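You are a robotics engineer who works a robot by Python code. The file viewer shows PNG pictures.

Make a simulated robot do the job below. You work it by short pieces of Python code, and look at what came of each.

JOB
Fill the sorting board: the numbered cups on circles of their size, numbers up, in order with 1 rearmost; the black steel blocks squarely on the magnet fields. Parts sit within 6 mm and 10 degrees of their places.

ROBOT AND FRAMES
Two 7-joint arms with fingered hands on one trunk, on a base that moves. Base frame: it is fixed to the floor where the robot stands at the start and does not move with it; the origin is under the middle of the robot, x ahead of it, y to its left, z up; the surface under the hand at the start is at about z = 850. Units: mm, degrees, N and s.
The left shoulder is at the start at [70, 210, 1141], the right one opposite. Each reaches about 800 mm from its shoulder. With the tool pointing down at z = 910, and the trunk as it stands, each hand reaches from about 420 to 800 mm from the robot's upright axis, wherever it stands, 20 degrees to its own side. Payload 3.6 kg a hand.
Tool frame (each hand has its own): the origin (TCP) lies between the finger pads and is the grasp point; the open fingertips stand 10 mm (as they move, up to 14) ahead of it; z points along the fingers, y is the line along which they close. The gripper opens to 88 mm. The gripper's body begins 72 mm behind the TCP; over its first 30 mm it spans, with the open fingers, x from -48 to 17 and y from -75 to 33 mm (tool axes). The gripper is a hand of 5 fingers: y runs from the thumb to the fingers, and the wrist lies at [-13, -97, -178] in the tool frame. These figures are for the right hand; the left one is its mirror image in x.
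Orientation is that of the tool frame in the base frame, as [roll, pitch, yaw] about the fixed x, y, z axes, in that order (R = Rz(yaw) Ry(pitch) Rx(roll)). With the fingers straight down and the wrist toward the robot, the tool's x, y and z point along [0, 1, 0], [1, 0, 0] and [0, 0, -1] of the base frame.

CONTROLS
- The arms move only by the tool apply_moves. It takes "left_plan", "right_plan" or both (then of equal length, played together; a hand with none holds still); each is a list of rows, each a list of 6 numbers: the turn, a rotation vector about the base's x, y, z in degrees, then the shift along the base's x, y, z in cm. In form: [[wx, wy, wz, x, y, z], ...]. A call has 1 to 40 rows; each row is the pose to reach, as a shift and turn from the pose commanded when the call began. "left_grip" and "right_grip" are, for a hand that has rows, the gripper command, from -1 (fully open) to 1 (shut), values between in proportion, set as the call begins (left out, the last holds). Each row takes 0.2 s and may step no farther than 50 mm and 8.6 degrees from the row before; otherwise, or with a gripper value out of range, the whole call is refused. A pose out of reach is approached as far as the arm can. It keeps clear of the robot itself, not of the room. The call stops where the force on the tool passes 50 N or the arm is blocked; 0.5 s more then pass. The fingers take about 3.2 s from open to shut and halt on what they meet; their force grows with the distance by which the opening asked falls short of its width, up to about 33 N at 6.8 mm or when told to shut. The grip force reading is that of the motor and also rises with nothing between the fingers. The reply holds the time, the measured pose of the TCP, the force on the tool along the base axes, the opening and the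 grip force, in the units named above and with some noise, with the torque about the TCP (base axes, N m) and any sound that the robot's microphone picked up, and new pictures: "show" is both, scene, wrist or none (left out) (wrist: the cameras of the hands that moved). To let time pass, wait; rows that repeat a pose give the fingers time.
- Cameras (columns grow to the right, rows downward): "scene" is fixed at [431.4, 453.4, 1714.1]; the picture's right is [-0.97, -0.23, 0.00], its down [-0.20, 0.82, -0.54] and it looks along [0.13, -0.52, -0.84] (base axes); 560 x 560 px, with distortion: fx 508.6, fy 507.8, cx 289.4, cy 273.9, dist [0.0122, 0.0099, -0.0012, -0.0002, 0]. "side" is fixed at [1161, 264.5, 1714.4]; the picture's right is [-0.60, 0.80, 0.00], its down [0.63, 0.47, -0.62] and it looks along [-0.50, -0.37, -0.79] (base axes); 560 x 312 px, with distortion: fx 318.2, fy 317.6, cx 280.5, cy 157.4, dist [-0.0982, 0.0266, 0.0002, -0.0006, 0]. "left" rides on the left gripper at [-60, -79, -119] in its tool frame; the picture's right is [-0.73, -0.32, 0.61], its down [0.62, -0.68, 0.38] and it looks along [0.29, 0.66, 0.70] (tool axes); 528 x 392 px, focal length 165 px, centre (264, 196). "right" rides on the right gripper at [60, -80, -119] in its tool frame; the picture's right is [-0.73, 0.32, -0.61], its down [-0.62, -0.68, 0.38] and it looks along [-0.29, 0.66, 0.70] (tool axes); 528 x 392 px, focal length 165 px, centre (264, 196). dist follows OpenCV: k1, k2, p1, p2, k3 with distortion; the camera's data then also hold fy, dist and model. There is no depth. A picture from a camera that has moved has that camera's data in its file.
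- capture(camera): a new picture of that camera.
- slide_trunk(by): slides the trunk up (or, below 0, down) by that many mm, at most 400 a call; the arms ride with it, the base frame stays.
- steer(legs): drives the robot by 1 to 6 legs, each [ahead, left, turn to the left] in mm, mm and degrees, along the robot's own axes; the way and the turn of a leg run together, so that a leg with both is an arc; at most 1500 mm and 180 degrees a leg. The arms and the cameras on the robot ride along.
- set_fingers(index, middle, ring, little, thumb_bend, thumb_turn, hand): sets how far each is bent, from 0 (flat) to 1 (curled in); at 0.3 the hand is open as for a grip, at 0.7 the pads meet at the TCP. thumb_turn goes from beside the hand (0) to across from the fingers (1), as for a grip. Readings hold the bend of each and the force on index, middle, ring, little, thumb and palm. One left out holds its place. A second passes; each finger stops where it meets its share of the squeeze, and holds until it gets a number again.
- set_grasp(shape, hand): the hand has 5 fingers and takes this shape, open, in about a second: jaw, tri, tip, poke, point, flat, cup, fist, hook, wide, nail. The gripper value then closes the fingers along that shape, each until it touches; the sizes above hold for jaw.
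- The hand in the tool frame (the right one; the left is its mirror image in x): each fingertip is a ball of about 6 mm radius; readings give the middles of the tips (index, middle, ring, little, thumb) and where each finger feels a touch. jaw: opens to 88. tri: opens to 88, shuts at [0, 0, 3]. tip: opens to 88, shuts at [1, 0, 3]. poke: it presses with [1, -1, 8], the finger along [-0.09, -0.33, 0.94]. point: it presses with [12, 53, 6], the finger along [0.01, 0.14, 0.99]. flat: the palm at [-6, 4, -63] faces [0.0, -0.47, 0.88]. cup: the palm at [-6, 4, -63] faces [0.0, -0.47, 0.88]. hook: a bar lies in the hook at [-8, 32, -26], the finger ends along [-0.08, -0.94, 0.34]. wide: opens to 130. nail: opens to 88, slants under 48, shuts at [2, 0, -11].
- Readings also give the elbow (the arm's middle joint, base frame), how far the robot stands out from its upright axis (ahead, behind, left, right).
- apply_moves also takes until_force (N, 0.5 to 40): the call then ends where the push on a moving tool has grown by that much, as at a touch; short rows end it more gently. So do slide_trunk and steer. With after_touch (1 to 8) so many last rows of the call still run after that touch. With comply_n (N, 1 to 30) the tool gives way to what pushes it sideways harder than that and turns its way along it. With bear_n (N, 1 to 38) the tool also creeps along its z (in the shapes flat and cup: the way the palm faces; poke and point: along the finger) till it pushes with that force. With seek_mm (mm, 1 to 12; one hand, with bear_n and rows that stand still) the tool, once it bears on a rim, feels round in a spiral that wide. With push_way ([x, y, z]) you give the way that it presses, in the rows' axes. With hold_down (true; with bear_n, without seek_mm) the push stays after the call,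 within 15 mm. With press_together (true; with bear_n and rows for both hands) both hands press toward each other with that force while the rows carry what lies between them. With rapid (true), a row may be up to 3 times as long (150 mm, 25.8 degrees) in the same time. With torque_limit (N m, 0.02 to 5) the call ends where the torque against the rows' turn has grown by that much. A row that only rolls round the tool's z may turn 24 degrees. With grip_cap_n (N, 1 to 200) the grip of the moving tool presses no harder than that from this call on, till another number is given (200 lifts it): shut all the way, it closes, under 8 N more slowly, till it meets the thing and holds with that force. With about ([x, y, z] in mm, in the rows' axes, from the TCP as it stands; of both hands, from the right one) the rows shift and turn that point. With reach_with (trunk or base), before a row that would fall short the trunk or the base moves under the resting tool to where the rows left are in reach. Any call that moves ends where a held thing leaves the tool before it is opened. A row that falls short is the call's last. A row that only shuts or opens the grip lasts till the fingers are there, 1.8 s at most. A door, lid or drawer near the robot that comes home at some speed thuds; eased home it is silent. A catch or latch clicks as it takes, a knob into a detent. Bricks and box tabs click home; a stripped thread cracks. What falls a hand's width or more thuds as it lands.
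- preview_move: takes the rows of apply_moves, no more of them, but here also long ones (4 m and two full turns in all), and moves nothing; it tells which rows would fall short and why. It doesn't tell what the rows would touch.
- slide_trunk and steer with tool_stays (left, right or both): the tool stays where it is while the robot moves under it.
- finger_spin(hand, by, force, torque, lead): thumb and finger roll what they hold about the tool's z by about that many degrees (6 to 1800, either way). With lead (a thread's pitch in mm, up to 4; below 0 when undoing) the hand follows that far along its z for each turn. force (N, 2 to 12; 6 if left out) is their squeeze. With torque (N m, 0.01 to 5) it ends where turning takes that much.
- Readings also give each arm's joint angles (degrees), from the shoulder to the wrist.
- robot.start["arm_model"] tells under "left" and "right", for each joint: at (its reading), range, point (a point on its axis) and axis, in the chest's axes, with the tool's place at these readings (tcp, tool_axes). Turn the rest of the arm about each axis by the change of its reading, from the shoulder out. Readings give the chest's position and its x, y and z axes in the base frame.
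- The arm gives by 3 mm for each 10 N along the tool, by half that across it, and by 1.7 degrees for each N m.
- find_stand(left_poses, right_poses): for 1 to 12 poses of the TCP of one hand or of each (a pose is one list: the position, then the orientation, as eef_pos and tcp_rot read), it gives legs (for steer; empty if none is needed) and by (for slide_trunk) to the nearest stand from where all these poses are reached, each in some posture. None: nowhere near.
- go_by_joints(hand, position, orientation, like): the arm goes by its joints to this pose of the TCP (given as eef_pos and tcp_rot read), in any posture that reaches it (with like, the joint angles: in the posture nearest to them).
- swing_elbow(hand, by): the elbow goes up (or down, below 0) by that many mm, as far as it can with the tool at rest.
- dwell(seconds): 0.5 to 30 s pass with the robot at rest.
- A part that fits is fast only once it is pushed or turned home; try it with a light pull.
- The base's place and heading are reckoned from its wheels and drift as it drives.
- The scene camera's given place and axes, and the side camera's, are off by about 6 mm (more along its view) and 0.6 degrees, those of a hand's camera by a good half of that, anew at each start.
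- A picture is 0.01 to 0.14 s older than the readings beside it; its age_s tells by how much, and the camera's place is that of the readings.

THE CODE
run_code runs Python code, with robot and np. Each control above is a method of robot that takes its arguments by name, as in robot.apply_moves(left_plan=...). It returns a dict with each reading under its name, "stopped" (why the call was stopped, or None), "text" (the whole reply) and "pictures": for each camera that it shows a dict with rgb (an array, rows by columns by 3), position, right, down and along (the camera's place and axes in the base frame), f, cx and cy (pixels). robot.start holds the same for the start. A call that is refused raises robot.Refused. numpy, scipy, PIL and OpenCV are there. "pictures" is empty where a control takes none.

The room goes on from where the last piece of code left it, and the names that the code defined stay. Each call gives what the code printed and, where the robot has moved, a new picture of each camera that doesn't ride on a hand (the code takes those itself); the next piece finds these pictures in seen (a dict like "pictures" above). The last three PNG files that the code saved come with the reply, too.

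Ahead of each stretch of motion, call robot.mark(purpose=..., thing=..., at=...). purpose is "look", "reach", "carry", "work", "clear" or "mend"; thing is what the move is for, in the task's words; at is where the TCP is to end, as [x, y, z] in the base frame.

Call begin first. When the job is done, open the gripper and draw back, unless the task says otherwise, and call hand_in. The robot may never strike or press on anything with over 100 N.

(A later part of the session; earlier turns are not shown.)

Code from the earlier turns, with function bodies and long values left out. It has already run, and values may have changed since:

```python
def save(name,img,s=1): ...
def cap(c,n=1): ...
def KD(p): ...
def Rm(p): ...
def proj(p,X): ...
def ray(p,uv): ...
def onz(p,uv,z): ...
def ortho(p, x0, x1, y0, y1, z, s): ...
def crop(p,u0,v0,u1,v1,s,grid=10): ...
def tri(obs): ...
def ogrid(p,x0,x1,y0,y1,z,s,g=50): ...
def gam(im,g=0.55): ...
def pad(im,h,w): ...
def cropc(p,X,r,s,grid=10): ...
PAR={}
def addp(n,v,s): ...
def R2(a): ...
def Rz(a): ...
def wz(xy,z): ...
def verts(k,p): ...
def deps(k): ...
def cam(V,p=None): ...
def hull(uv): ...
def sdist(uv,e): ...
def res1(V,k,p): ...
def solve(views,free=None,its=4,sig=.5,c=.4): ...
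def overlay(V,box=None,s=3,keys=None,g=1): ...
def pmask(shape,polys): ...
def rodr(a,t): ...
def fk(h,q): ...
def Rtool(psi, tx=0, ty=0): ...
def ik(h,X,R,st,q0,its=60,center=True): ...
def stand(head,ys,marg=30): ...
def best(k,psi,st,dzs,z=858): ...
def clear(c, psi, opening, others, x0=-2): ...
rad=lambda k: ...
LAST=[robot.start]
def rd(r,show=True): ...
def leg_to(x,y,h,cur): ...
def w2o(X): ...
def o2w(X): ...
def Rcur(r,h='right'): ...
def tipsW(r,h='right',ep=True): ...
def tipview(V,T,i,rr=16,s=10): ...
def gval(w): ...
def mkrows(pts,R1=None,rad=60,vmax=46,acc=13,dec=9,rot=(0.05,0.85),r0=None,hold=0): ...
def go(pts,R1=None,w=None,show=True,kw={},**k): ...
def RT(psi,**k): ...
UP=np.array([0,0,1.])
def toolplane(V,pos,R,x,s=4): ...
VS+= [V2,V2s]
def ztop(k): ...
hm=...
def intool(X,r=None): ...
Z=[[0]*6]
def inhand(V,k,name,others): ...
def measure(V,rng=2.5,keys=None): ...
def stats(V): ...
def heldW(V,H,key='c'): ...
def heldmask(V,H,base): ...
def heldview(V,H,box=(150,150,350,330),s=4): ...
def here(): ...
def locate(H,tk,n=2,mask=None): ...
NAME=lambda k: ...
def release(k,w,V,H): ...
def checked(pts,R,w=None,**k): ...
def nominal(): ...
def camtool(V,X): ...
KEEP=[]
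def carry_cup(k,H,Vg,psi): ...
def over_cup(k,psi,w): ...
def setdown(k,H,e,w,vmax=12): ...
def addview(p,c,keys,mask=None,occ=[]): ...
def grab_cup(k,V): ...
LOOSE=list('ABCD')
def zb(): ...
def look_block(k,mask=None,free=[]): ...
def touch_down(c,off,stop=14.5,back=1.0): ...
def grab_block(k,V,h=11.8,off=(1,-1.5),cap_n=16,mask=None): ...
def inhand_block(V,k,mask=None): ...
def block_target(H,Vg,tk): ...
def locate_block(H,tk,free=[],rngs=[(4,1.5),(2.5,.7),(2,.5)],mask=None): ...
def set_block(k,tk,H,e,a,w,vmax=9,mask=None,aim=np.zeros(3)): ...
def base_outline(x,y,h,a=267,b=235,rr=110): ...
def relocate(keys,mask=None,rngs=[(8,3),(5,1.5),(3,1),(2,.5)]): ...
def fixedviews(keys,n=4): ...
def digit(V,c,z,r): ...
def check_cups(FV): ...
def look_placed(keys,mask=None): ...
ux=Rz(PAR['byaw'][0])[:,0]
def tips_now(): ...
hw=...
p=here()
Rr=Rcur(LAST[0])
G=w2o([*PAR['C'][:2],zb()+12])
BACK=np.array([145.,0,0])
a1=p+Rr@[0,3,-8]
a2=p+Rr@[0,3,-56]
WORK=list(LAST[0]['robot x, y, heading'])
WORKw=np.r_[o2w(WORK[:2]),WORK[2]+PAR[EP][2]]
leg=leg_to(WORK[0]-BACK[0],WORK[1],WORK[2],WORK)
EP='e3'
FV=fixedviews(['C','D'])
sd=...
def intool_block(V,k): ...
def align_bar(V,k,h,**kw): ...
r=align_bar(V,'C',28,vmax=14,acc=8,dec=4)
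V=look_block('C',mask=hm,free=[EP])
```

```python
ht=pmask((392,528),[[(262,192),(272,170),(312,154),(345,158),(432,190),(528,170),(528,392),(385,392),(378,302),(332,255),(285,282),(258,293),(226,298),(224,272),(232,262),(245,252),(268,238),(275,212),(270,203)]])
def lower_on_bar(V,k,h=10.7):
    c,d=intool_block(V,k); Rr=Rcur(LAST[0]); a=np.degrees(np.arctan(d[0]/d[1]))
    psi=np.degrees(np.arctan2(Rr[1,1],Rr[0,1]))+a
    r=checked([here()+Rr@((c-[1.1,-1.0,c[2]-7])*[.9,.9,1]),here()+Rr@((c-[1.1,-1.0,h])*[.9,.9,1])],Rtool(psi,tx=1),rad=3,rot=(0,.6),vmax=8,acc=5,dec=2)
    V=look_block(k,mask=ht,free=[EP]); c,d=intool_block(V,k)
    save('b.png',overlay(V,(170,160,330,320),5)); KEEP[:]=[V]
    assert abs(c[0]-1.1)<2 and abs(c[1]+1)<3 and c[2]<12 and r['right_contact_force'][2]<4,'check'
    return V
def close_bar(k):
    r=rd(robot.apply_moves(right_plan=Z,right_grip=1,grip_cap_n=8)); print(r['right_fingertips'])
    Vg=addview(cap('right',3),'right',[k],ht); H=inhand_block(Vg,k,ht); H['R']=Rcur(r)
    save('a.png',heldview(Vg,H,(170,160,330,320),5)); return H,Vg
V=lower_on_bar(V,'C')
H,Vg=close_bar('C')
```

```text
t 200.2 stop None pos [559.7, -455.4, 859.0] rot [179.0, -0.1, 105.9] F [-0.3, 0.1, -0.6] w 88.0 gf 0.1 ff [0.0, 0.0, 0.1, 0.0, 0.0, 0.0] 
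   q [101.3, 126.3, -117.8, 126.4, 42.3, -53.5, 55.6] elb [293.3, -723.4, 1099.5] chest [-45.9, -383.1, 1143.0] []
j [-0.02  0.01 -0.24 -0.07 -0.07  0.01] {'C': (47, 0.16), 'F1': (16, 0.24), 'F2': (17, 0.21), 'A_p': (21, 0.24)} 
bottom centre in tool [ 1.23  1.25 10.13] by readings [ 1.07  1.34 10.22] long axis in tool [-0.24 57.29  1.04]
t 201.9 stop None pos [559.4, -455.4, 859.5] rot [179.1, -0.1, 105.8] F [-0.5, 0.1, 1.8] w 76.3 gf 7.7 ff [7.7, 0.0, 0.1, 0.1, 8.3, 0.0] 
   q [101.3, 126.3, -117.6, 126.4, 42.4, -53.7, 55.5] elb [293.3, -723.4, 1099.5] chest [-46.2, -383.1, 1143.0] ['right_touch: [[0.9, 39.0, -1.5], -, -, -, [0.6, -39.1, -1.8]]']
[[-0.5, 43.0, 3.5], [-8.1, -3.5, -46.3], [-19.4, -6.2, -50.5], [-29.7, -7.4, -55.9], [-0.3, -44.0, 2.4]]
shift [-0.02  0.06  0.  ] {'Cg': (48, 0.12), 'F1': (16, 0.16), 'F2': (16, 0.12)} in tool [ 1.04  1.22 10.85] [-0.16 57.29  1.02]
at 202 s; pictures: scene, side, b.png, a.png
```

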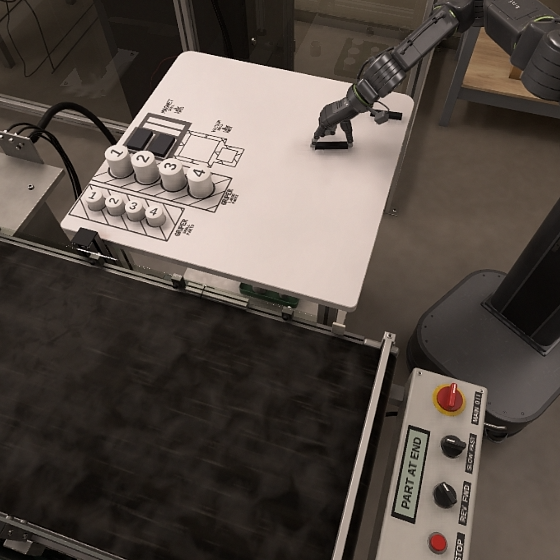

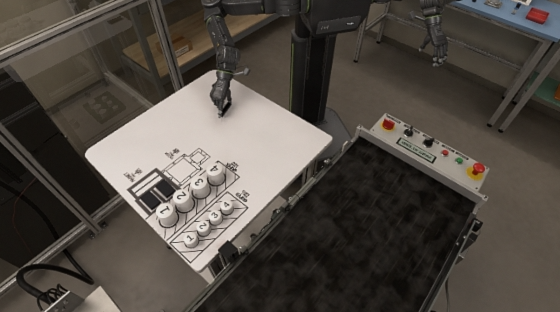

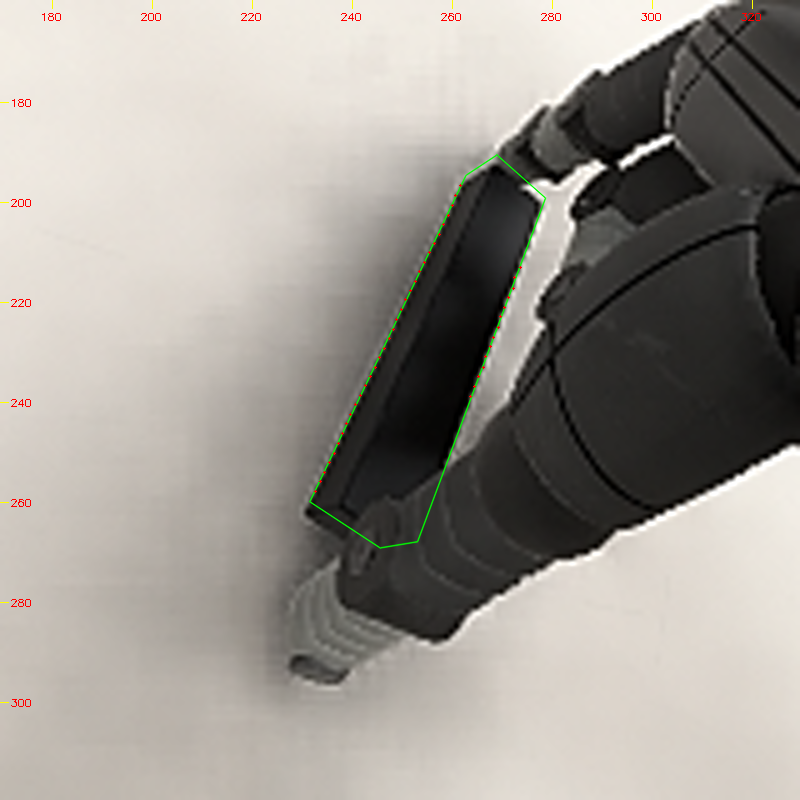

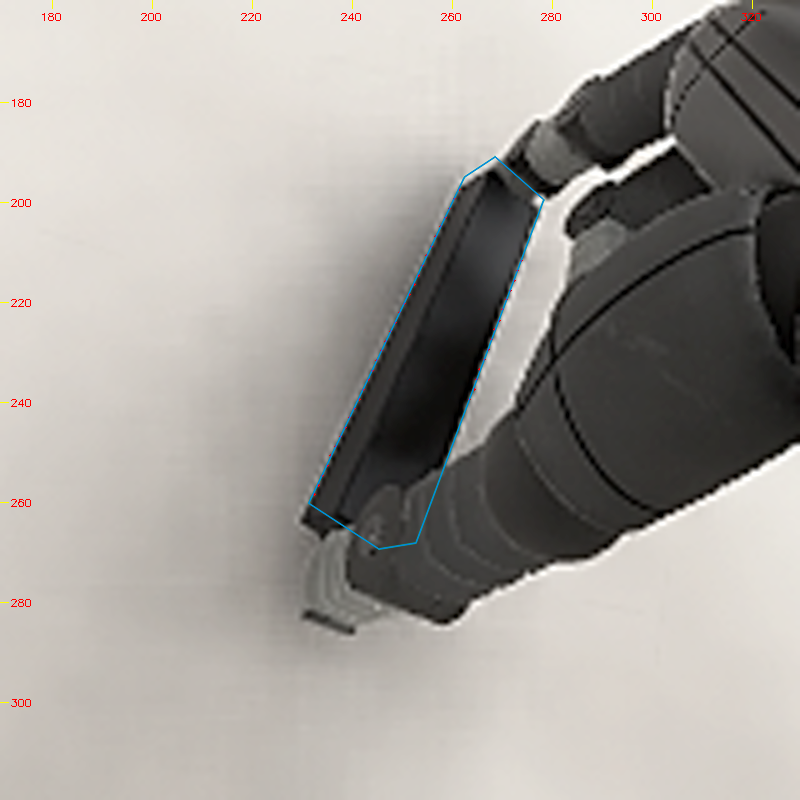

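```python
ht=pmask((392,528),[[(268,193),(272,170),(312,154),(345,158),(432,190),(528,170),(528,392),(385,392),(378,302),(332,255),(285,282),(258,293),(226,298),(224,274),(234,268),(237,262),(245,252),(268,238),(275,212),(275,203)]])
PAR['C'][:2]-=3*Rz(PAR['C'][2])[:2,0]
H=inhand_block(Vg,'C',ht); H['R']=Rcur(LAST[0]); LOOSE.remove('C')
robot.mark(purpose='carry',thing=NAME('C'),at=w2o([*PAR['F1'],zb()+11]).tolist())
r=checked([here()+UP*26],None,vmax=8,acc=4,dec=6); print(r['right_fingertips'])
Vl=addview(cap('right',3),'right',[],ht)
save('a.png',np.hstack([heldview(Vg,H,(200,170,310,300),6),heldview(Vl,H,(200,170,310,300),6)]))
```

```text
shift [-0.3  -0.04  0.02] {'Cg': (55, 0.14), 'F1': (16, 0.16), 'F2': (16, 0.12)} in tool [ 1.   -2.04 10.89] [-0.14 57.29  1.01]
t 203.3 stop None pos [559.8, -455.3, 884.1] rot [179.0, -0.1, 105.8] F [-0.7, -0.5, -0.8] w 76.4 gf 7.6 ff [7.8, 0.0, 0.1, 0.0, 8.0, 0.0] 
   q [99.6, 127.0, -111.8, 128.1, 46.9, -56.4, 53.3] elb [287.7, -726.8, 1105.7] chest [-45.8, -383.2, 1143.0] ['right_touch: [[1.4, 39.5, -0.7], -, -, -, [-0.1, -38.9, -2.6]]']
[[-0.5, 43.0, 3.5], [-8.9, -2.3, -49.0], [-21.6, -3.3, -54.8], [-30.7, -4.8, -59.7], [-0.3, -44.0, 2.4]]
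at 203 s; pictures: scene, side, a.png
```

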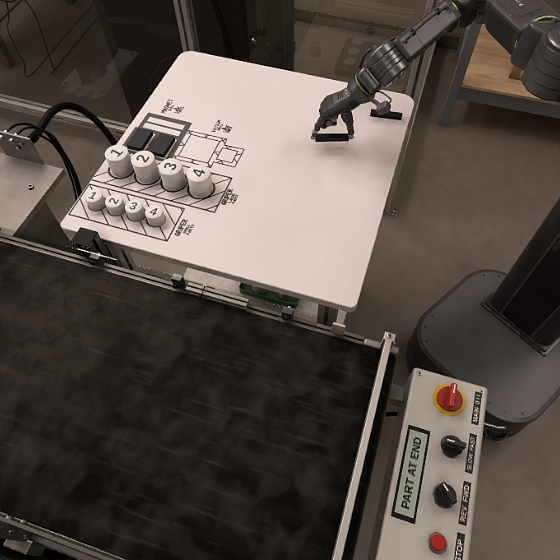

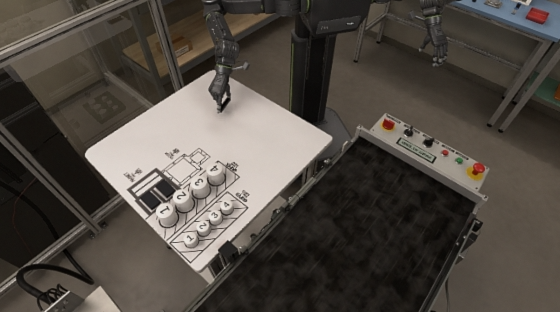

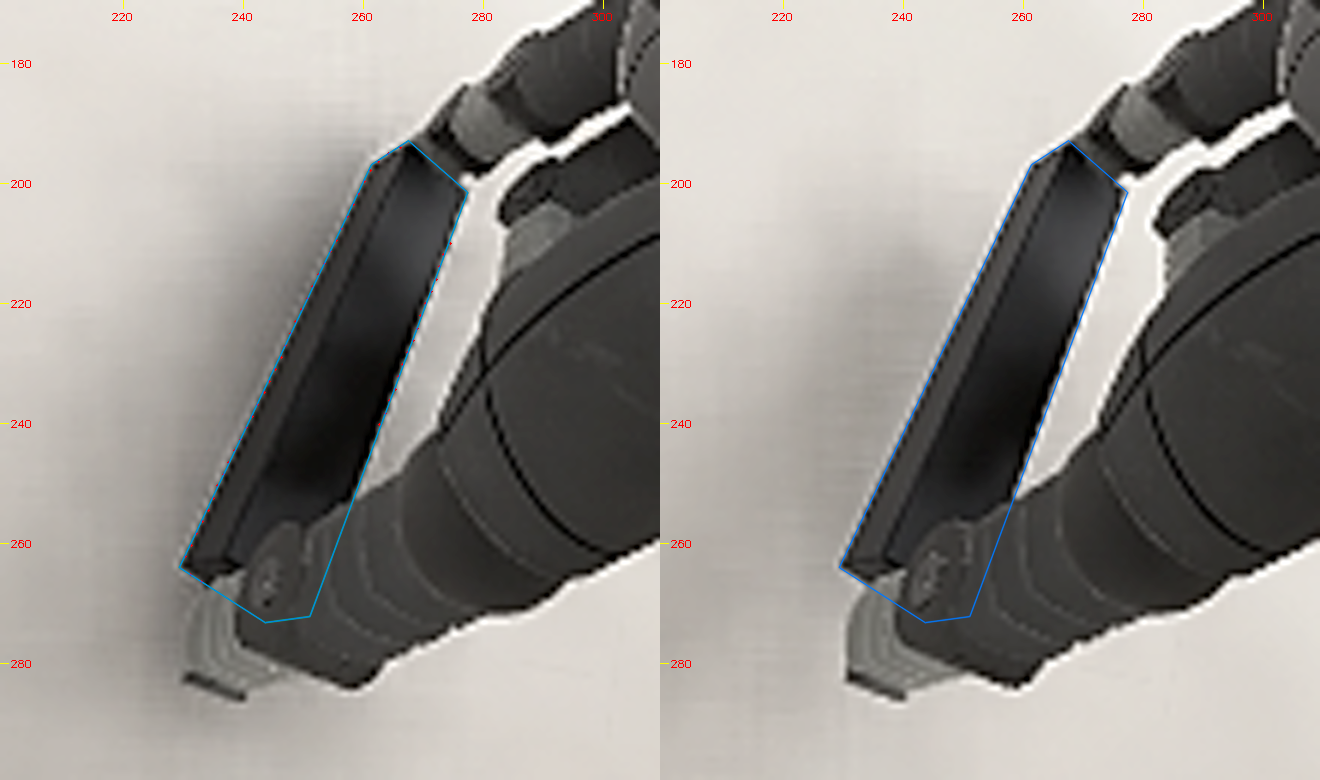

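```python
cur=LAST[0]['robot x, y, heading']; tw=w2o(WORKw[:2]); leg=leg_to(tw[0]-2,cur[1],cur[2],cur); print(cur,leg)
r=rd(robot.steer(legs=[leg])); print(r['text'][-260:])
assert not r['stopped'] and r['right_finger forces'][0]>4
addp('e4',PAR['e3'],[10,10,.5]); EP='e4'
Vm=relocate(['F1','F2','A_p','L4'],mask=heldmask(Vl,H,ht),rngs=[(3,1.5),(2,1),(1.5,.5)])
def block_target(H,Vg,tk):
    b=camtool(Vg,heldW(Vg,H)); d=camtool(Vg,heldW(Vg,H)+H['d']@Rm(cam(Vg)))-b
    dw=H['R']@d; da=(PAR['byaw'][0]-PAR[EP][2]-np.degrees(np.arctan2(dw[1],dw[0]))+90)%180-90
    R=Rz(da)@H['R']; return w2o(np.r_[PAR[tk],zb()])-R@b,R
T,R=block_target(H,Vg,'F1'); p=here()
r=checked([T+[-70,0,42],T+UP*27],R,rad=60,rot=(.1,.85),acc=9,dec=6)
V,e,a=locate_block(H,'F1',free=[EP],mask=ht)
save('a.png',heldview(V,H,(120,120,360,360),4.5))
```

```text
[-43.8, -380.0, 55.1] [79.56567681913245, -114.05472297720227, 0.0]
t 205.3 stop None pos [696.9, -460.8, 885.0] rot [179.0, -0.1, 105.7] F [0.5, 0.6, -1.2] w 76.4 gf 7.8 ff [7.8, 0.0, 0.0, 0.1, 8.0, 0.0] 
   q [99.5, 127.2, -111.6, 128.2, 47.0, -56.4, 53.1] elb [425.0, -729.9, 1103.6] chest [93.2, -385.8, 1143.0] ['right_touch: [[1.1, 39.1, -0.8], -, -, -, [0.4, -40.1, -1.7]]']
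3.6]
trunk travel left (down, up): [-679.0, 261.0]
robot x, y, heading: [91.9, -385.6, 55.1]
stands out: [484.0, 267.0, 564.0, 590.0]
chest position: [93.2, -385.8, 1143.0]
chest axes: [[0.573, 0.8196, -0.0007], [-0.8196, 0.573, 0.0001], [0.0005, 0.0005, 1.0]]
e4 [0.6  1.03 0.37] j [ 0.01  0.01 -0.52 -0.06  0.01  0.04] {'F1': (29, 0.16), 'F2': (29, 0.14), 'A_p': (32, 0.22), 'L4': (11, 0.71)} base [  94.34 -389.1 ]
t 208.4 stop None pos [969.3, -413.7, 884.5] rot [179.3, -0.4, 86.0] F [-0.2, 0.3, -1.2] w 76.4 gf 8.1 ff [8.0, 0.1, 0.0, 0.1, 7.9, 0.0] 
   q [93.9, 74.0, -116.9, 48.6, 79.5, -43.1, 46.0] elb [604.4, -526.6, 1138.2] chest [94.4, -384.3, 1144.0] ['right_touch: [[0.5, 39.0, -1.1], -, -, -, [0.1, -39.5, -2.5]]']
held - target [-2.18  0.54 25.64] yaw -0.36 j [ 0.02  0.02  1.27  0.07  0.27 -0.01] {'L1': (31, 0.16), 'L2': (33, 0.26), 'M1': (38, 0.41), 'M2': (34, 0.66), 'F1': (45, 0.45), 'B_p': (84, 0.2), 'A_p': (84, 0.22)}
at 208 s; pictures: scene, side, a.png
```

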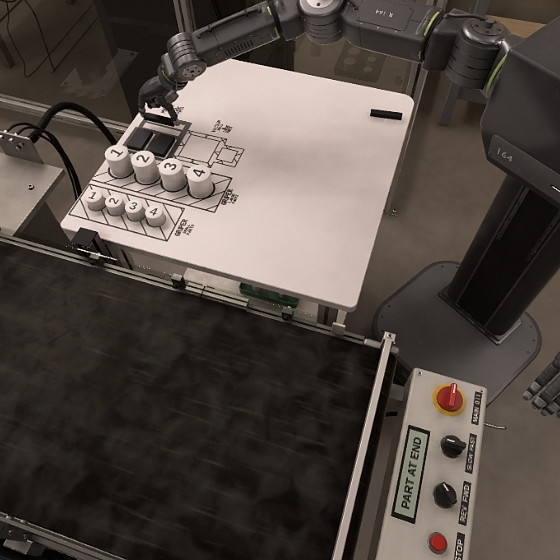

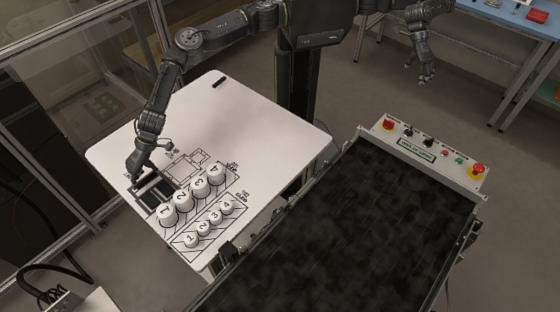

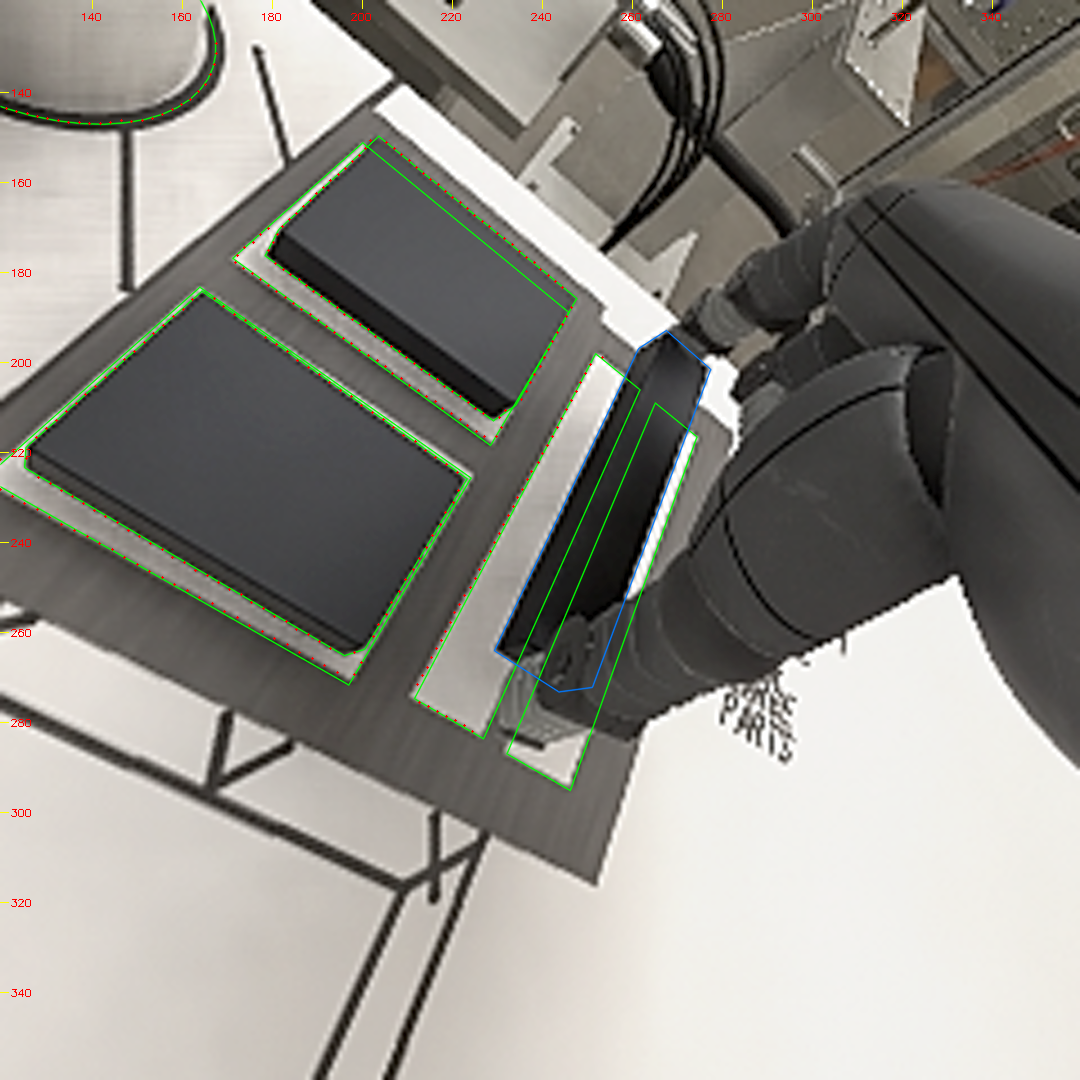

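```python
VhC=V
set_block('C','F1',H,e,a,88,mask=ht,aim=np.array([0,0,.4]))
V=look_placed(['C_p'],ht)
def errs():
    for k,f in [('B_p','M1'),('A_p','M2'),('C_p','F1'),('D_p','F2')]:
        if k in PAR: print(k,PAR[k][:2]-PAR[f],round((PAR[k][2]-PAR['byaw'][0]-(90 if f[0]=='M' else 0)+90)%180-90,1))
errs(); print(LAST[0]['right_fingertips'],intool_block(V,'C_p')[0])
save('a.png',overlay(V,(170,150,320,320),5))
```

```text
t 210.6 stop None pos [971.7, -414.2, 862.8] rot [179.3, -0.3, 86.0] F [0.3, 0.4, -0.8] w 76.4 gf 8.2 ff [7.9, 0.0, 0.0, 0.0, 8.1, 0.0] 
   q [88.6, 71.9, -116.5, 45.0, 82.8, -39.4, 45.4] elb [603.3, -514.0, 1128.6] chest [94.5, -384.3, 1144.0] ['right_touch: [[0.1, 39.0, -0.4], -, -, -, [0.0, -38.8, -2.6]]']
held - target [ 0.01 -0.12  1.74] yaw -0.39 j [-0.4  -0.33 -0.94  0.18  0.16 -0.03] {'L1': (31, 0.18), 'L2': (26, 0.32), 'M1': (38, 0.36), 'M2': (35, 0.8), 'F2': (6, 1.0), 'B_p': (69, 0.79), 'A_p': (81, 0.26)}
Traceback (most recent call last):
  File "code55", line 3, in <module>
    set_block('C','F1',H,e,a,88,mask=ht,aim=np.array([0,0,.4]))
    ~~~~~~~~~^^^^^^^^^^^^^^^^^^^^^^^^^^^^^^^^^^^^^^^^^^^^^^^^^^
  File "code40", line 6, in set_block
    if np.linalg.norm(e[:2])>2.8 or abs(a)>3 or e[2]>1.6 or r['right_contact_force'][2]>8: raise Exception('check place')
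                                                                                           ^^^^^^^^^^^^^^^^^^^^^^^^^^^^^^
Exception: check place
at 211 s; pictures: scene, side, c.png
```

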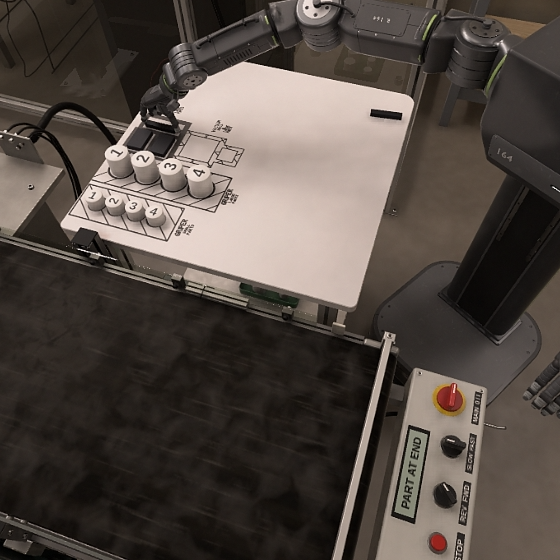

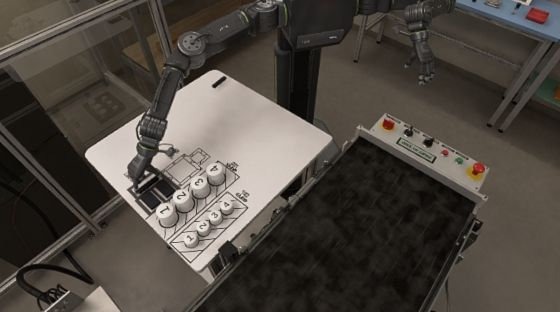

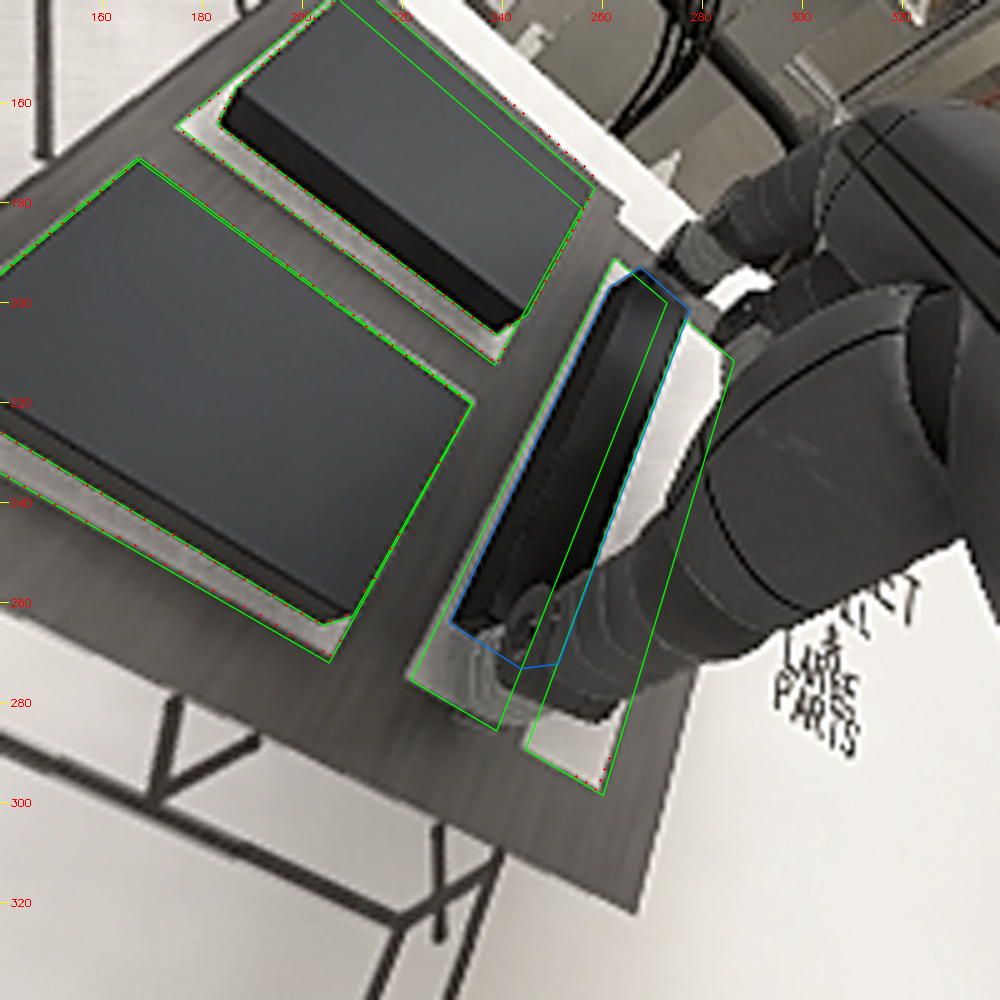

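```python
r=rd(robot.apply_moves(right_plan=[[0,0,0,0,0,-.15]]))
V,e,a=locate_block(H,'F1',mask=ht)
release('C',88,V,H)
V=look_placed(['C_p'],ht)
def errs():
    for k,f in [('B_p','M1'),('A_p','M2'),('C_p','F1'),('D_p','F2')]:
        if k in PAR: print(k,PAR[k][:2]-PAR[f],round((PAR[k][2]-PAR['byaw'][0]-(90 if f[0]=='M' else 0)+90)%180-90,1))
errs(); print(LAST[0]['right_fingertips'],intool_block(V,'C_p')[0])
save('a.png',overlay(V,(170,150,320,320),5))
for st in [[-36,-293,30,0],[-50,-320,30,0],[-45,-340,25,0],[-70,-370,30,0]]:
    q,er,m,el=ik('right',[*PAR['D'][:2],860],Rtool(3.4),st,[100,120,-110,125,50,-58,55]); cur=LAST[0]['robot x, y, heading']
    print(st,q.round(),round(er,1),'hand before drive',R2(cur[2]-st[2])@(PAR['D'][:2]-st[:2])+cur[:2],'left hand',R2(st[2])@[421,243]+st[:2],el.round())
```

```text
t 211.2 stop None pos [969.6, -414.0, 862.1] rot [179.3, -0.4, 86.0] F [0.3, 0.2, -1.4] w 76.4 gf 8.1 ff [7.9, 0.1, 0.0, 0.1, 8.0, 0.0] 
   q [88.6, 72.0, -116.5, 45.2, 82.6, -39.3, 45.6] elb [606.1, -515.3, 1128.2] chest [94.5, -384.3, 1144.0] ['right_touch: [[1.2, 39.3, -0.9], -, -, -, [0.4, -38.9, -1.6]]']
held - target [-0.45 -0.39  1.13] yaw -0.38 j [ 1.15 -0.74 -0.94  0.15  0.12 -0.02] {'L1': (31, 0.19), 'L2': (26, 0.34), 'M1': (39, 0.38), 'M2': (35, 0.76), 'B_p': (70, 0.8), 'A_p': (82, 0.26)}
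t 213.2 stop None pos [969.4, -414.7, 861.2] rot [179.3, -0.4, 86.0] F [0.2, 0.3, 0.2] w 88.0 gf 0.1 ff [0.1, 0.1, 0.0, 0.1, 0.1, 0.0] 
   q [88.6, 72.1, -116.5, 45.4, 82.5, -39.3, 45.8] elb [603.2, -516.2, 1127.0] chest [94.2, -384.3, 1144.0] []
{'L1': (31, 0.18), 'L2': (26, 0.34), 'M1': (39, 0.39), 'M2': (35, 0.78), 'B_p': (62, 0.29), 'A_p': (83, 0.27), 'C_p': (55, 0.13)} [ 0.65 -0.24 -0.54  0.13  0.08 -0.01]
B_p [ 0.31 -0.52] 0.7
A_p [-1.11  0.38] -0.2
C_p [-1.08 -0.65] -0.4
[[0.5, 49.1, 2.0], [-8.0, -2.9, -40.1], [-20.6, -5.0, -46.3], [-30.8, -8.0, -52.9], [-0.8, -50.0, 1.0]] [ 0.94 -2.08 11.6 ]
[-36, -293, 30, 0] [  80.  126. -108.  132.   44.  -39.   54.] 0.0 hand before drive [ 657.71 -451.2 ] left hand [207.1  127.94] [ 122. -750. 1159.]
[-50, -320, 30, 0] [  82.  121. -109.  132.   42.  -44.   59.] 0.0 hand before drive [ 658.93 -420.81] left hand [193.1  100.94] [ 135. -776. 1150.]
[-45, -340, 25, 0] [  84.  110. -110.  134.   38.  -50.   66.] 0.0 hand before drive [ 645.49 -356.46] left hand [233.86  58.16] [ 156. -806. 1139.]
[-70, -370, 30, 0] [  84.  111. -109.  133.   38.  -52.   69.] 0.0 hand before drive [ 655.83 -367.05] left hand [173.1   50.94] [ 169. -818. 1140.]
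at 213 s; pictures: scene, side, a.png
```

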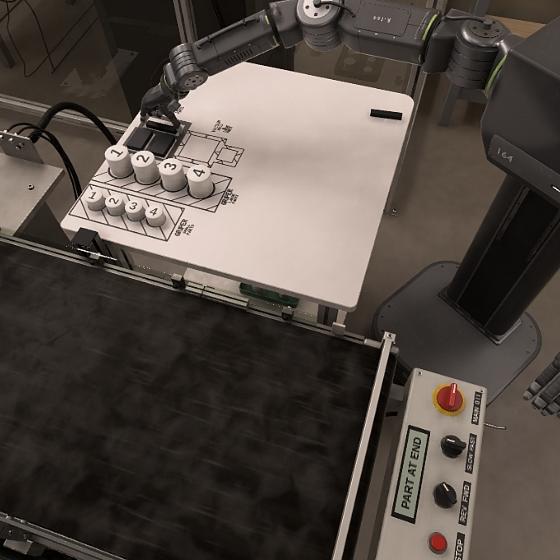

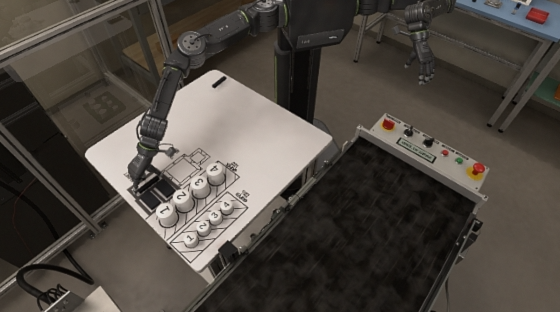

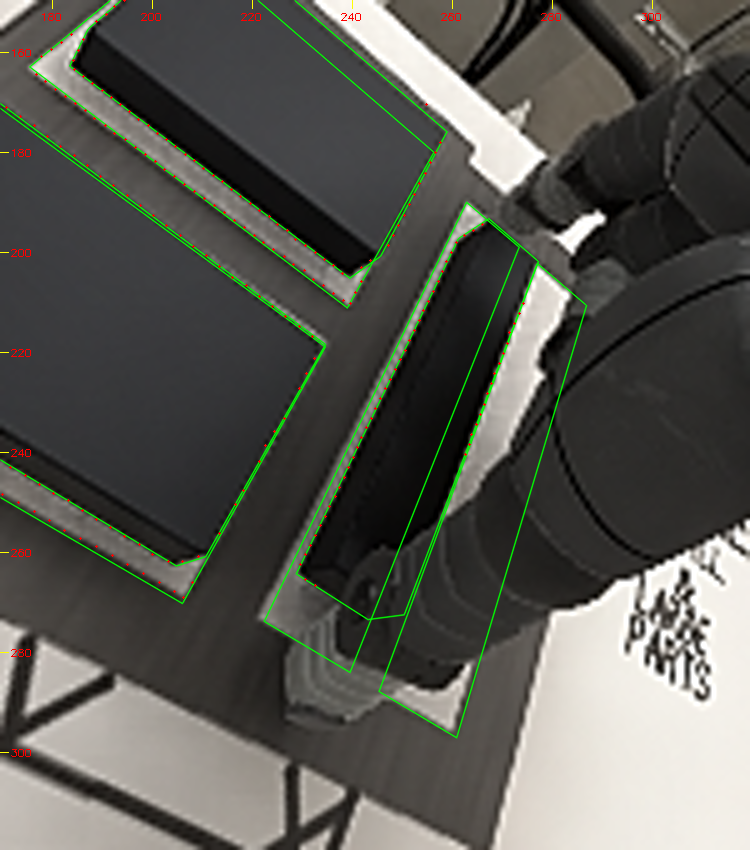

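```python
p=here(); G=w2o([*PAR['D'][:2],zb()+11]); st=[-60,-310,30]; cur=LAST[0]['robot x, y, heading']
Pb=np.r_[R2(cur[2]-st[2])@(G[:2]-st[:2])+cur[:2],G[2]+42]
robot.mark(purpose='reach',thing=NAME('D'),at=G.tolist())
r=checked([p+UP*50,Pb],RT(PAR['D'][2]+cur[2]-st[2],tx=1),rad=[(24,50)],rot=(.25,1),acc=3.5,dec=9)
cur=LAST[0]['robot x, y, heading']; leg=leg_to(*st,cur); print(leg)
r=rd(robot.steer(legs=[leg])); print(r['text'][-260:])
addp('e5',PAR['e4'],[15,15,1.5]); EP='e5'
V=relocate(['D'],mask=ht); V0D=V
V=look_block('D',mask=ht,free=[EP]); print(PAR[EP])
save('a.png',overlay(V,None,2.4))
```

```text
t 217.9 stop None pos [674.5, -428.4, 900.3] rot [178.6, 0.2, 118.6] F [-1.1, -0.8, 0.2] w 88.0 gf 0.0 ff [0.0, 0.0, 0.0, 0.0, 0.0, 0.1] 
   q [102.1, 127.3, -110.4, 131.9, 53.3, -55.8, 40.8] elb [425.2, -727.9, 1099.5] chest [93.7, -385.7, 1141.5] []
[-61.268337306728164, 159.68727282000546, -25.1]
t 219.7 stop None pos [451.1, -596.1, 898.9] rot [178.7, 0.1, 93.3] F [0.9, 0.0, -1.0] w 88.0 gf 0.1 ff [0.0, 0.1, 0.1, 0.1, 0.1, 0.0] 
   q [102.1, 127.3, -110.5, 132.0, 53.1, -55.8, 40.9] elb [97.5, -760.4, 1096.1] chest [-58.6, -310.6, 1142.3] []

trunk travel left (down, up): [-678.0, 262.0]
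robot x, y, heading: [-59.3, -309.0, 29.7]
stands out: [485.0, 267.0, 562.0, 557.0]
chest position: [-58.6, -310.6, 1142.3]
chest axes: [[0.8674, 0.4977, -0.0014], [-0.4977, 0.8674, 0.0017], [0.002, -0.0008, 1.0]]
e5 [-0.2   6.77  0.42] j [-0.01  0.02 -0.54  0.01  0.03  0.01] {'D': (77, 0.14)} base [ -57.94 -308.52]
j [ 0.    0.01 -0.63 -0.    0.01  0.01] {'D': (77, 0.16), 'F2': (13, 0.3), 'A_p': (23, 0.16), 'C_p': (13, 0.69)} 
bottom centre in tool [-0.08 -7.1  49.3 ] by readings [-0.07 -7.15 49.95] long axis in tool [-0.16 57.29  1.29]
[1.65 5.46 0.21]
at 220 s; pictures: scene, side, a.png
```

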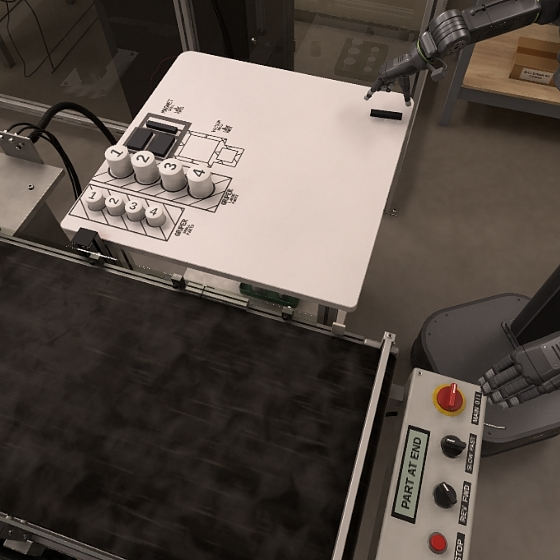

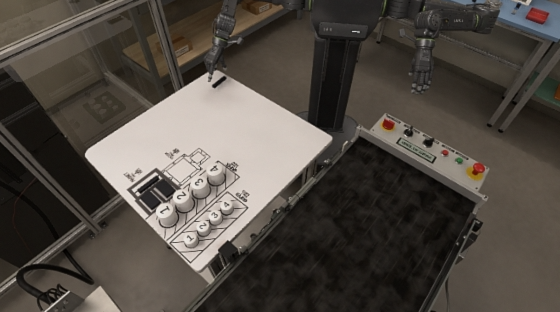

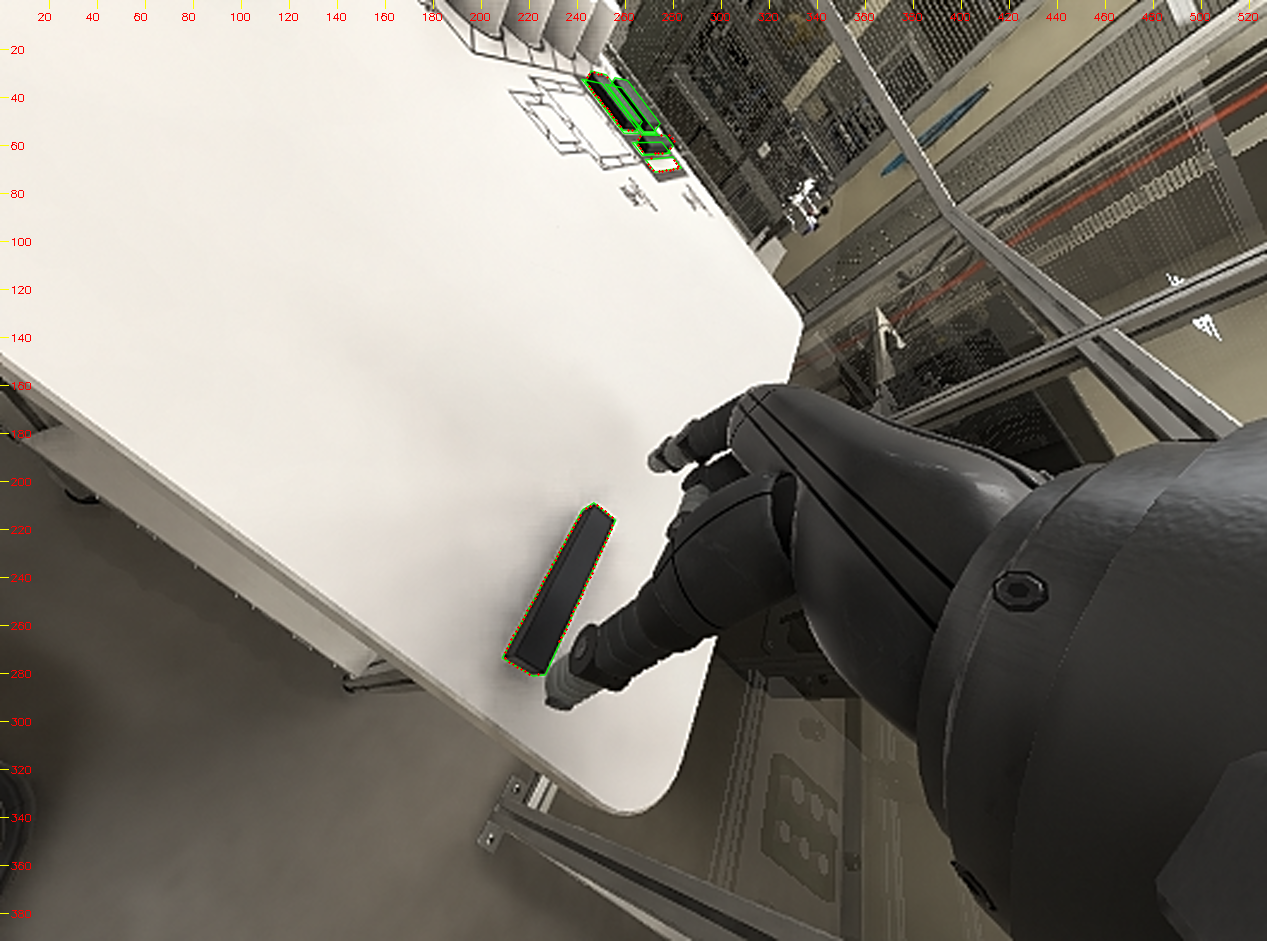

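```python
r=align_bar(V,'D',27,vmax=12,acc=8,dec=4)
V=look_block('D',mask=ht,free=[EP]); save('c.png',overlay(V,(170,160,330,320),5))
c,d=intool_block(V,'D'); assert np.linalg.norm(c[:2]-[1.1,-1])<5 and stats(V)['D'][1]<.4
V=lower_on_bar(V,'D',h=10.9)
H,Vg=close_bar('D')
```

```text
before [-0.08 -7.1  49.3 ] -0.15716719964665218
t 221.0 stop None pos [445.3, -596.1, 877.3] rot [178.7, 0.2, 93.3] F [0.4, 0.3, -0.2] w 88.0 gf 0.1 ff [0.0, 0.0, 0.0, 0.1, 0.1, 0.0] 
   q [101.8, 127.7, -115.0, 131.5, 49.0, -52.4, 42.7] elb [94.3, -765.2, 1097.7] chest [-59.4, -309.4, 1141.2] []
j [ 0.    0.01 -0.09 -0.01 -0.06  0.01] {'D': (66, 0.15), 'F2': (12, 0.3), 'A_p': (25, 0.15), 'C_p': (10, 0.49)} 
bottom centre in tool [-0.01 -1.12 28.49] by readings [-0.01 -0.96 28.48] long axis in tool [-0.2  57.28  1.36]
t 222.4 stop None pos [445.1, -597.0, 860.3] rot [178.7, 0.2, 93.3] F [0.3, 0.7, -0.7] w 88.0 gf 0.1 ff [0.1, 0.0, 0.1, 0.0, 0.1, 0.0] 
   q [102.1, 127.0, -119.0, 130.0, 45.4, -49.8, 44.5] elb [99.2, -763.9, 1092.1] chest [-59.4, -309.4, 1141.2] []
j [ 0.    0.01 -0.45 -0.01 -0.01  0.01] {'D': (49, 0.17), 'F2': (11, 0.32), 'A_p': (27, 0.18), 'C_p': (10, 0.46)} 
bottom centre in tool [-0.1  -0.79 11.06] by readings [-0.11 -0.77 11.48] long axis in tool [-0.15 57.28  1.31]
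t 223.8 stop None pos [445.0, -596.8, 860.3] rot [178.9, 0.2, 93.4] F [-0.1, -0.5, 1.0] w 76.3 gf 7.7 ff [8.3, 0.0, 0.1, 0.0, 8.3, 0.0] 
   q [102.1, 127.0, -119.0, 130.0, 45.6, -49.9, 44.5] elb [99.2, -763.9, 1092.1] chest [-59.3, -309.3, 1141.2] ['right_touch: [[0.5, 37.8, 1.0], -, -, -, [0.6, -40.4, -3.3]]']
[[-0.2, 42.2, 2.6], [-7.7, -2.9, -44.6], [-20.7, -6.2, -51.3], [-29.2, -7.0, -55.8], [0.1, -46.8, 2.8]]
shift [-1.46 -0.    0.39] {'Dg': (52, 0.16), 'F2': (8, 0.1)} in tool [-0.1  -2.28 11.04] [ 0.19 57.29  1.16]
at 224 s; pictures: scene, side, c.png, b.png, a.png
```

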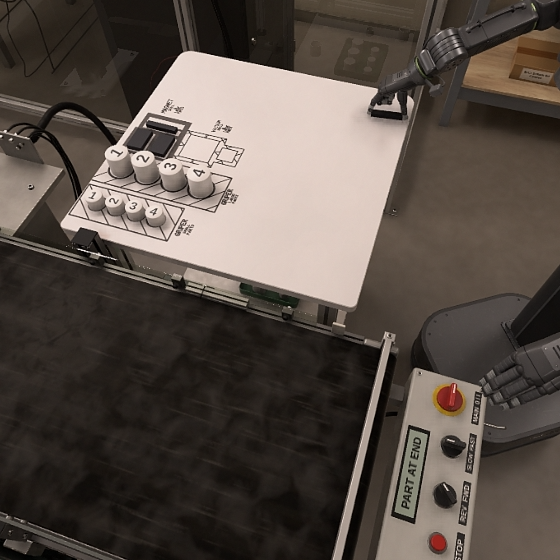

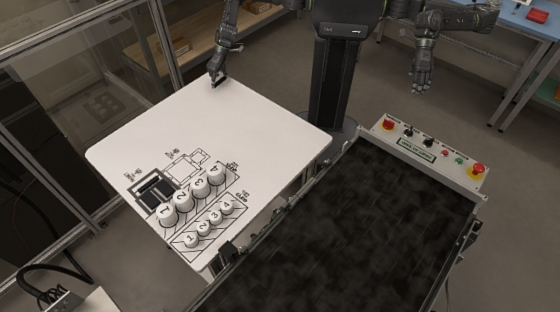

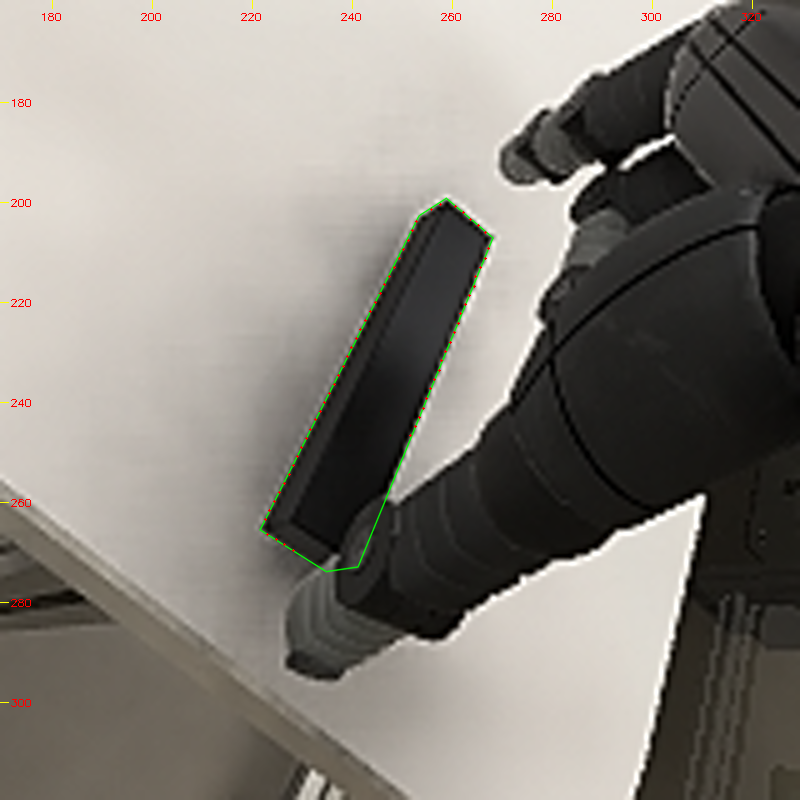

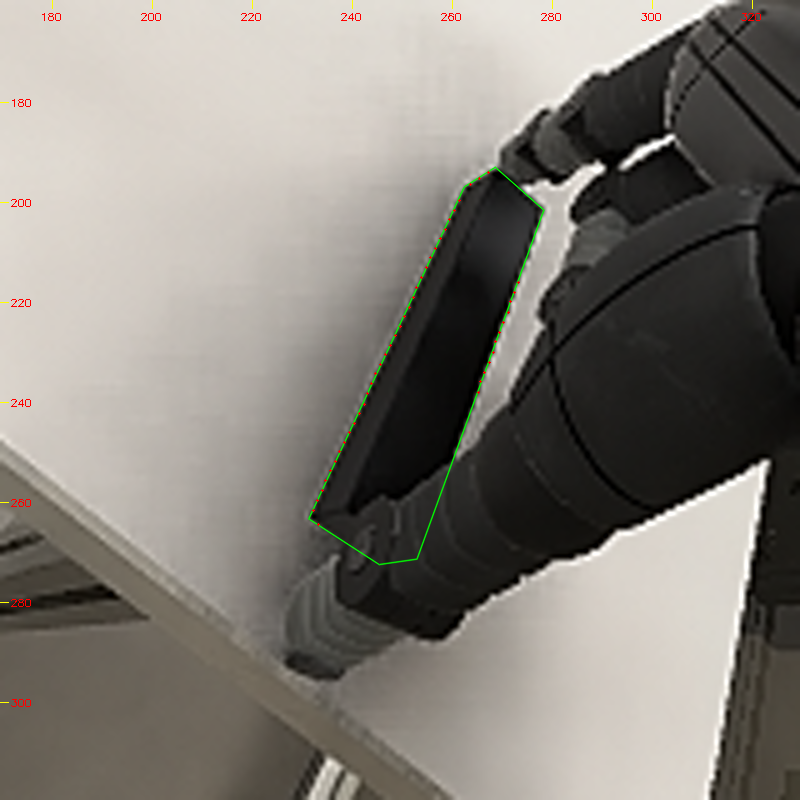

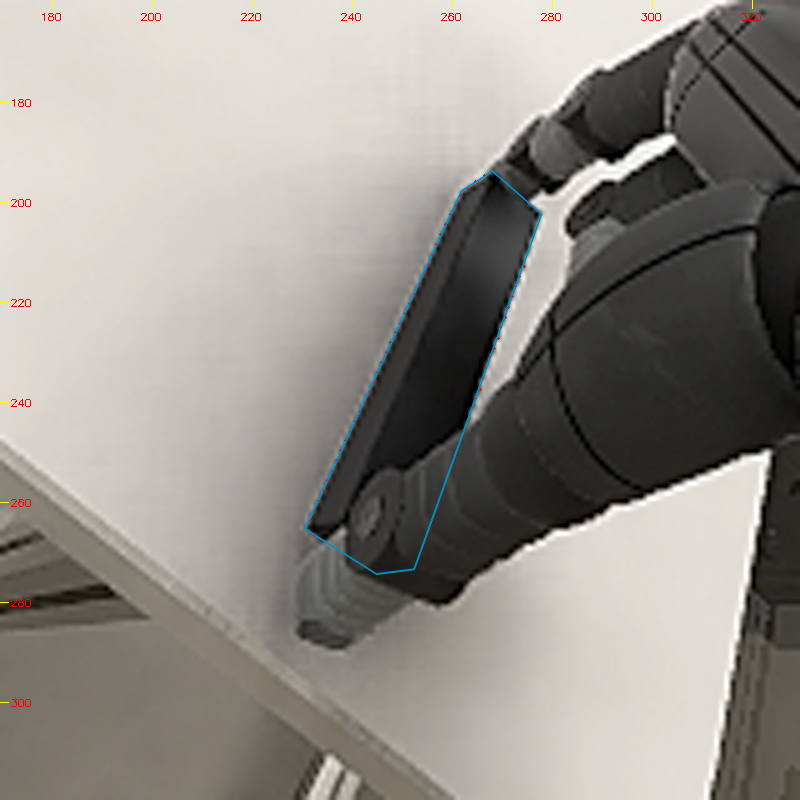

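```python
LOOSE.remove('D'); p=here()
robot.mark(purpose='carry',thing=NAME('D'),at=w2o([*PAR['F2'],zb()+11]).tolist())
r=checked([p+UP*24,p+[30,10,25]],None,rad=[(15,20)],vmax=14,acc=4,dec=7); print(r['right_fingertips'])
Vl=addview(cap('right',3),'right',[],ht)
save('a.png',np.hstack([heldview(Vg,H,(200,170,310,300),6),heldview(Vl,H,(200,170,310,300),6)]))
```

```text
t 225.6 stop None pos [474.7, -588.7, 884.9] rot [178.9, 0.2, 93.4] F [-0.7, -0.5, -0.7] w 74.1 gf 7.7 ff [7.9, 0.0, 0.0, 0.0, 7.9, 0.1] 
   q [103.0, 121.4, -114.4, 127.4, 50.5, -53.7, 44.5] elb [125.5, -761.2, 1102.8] chest [-58.9, -309.4, 1141.0] ['right_touch: [[-0.3, 37.4, 0.9], -, -, -, [1.9, -40.2, -3.8]]']
[[-0.1, 40.6, 2.7], [-7.6, -1.9, -49.1], [-20.6, -3.5, -54.4], [-30.9, -4.9, -58.8], [1.1, -45.3, 3.0]]
at 226 s; pictures: scene, side, a.png
```

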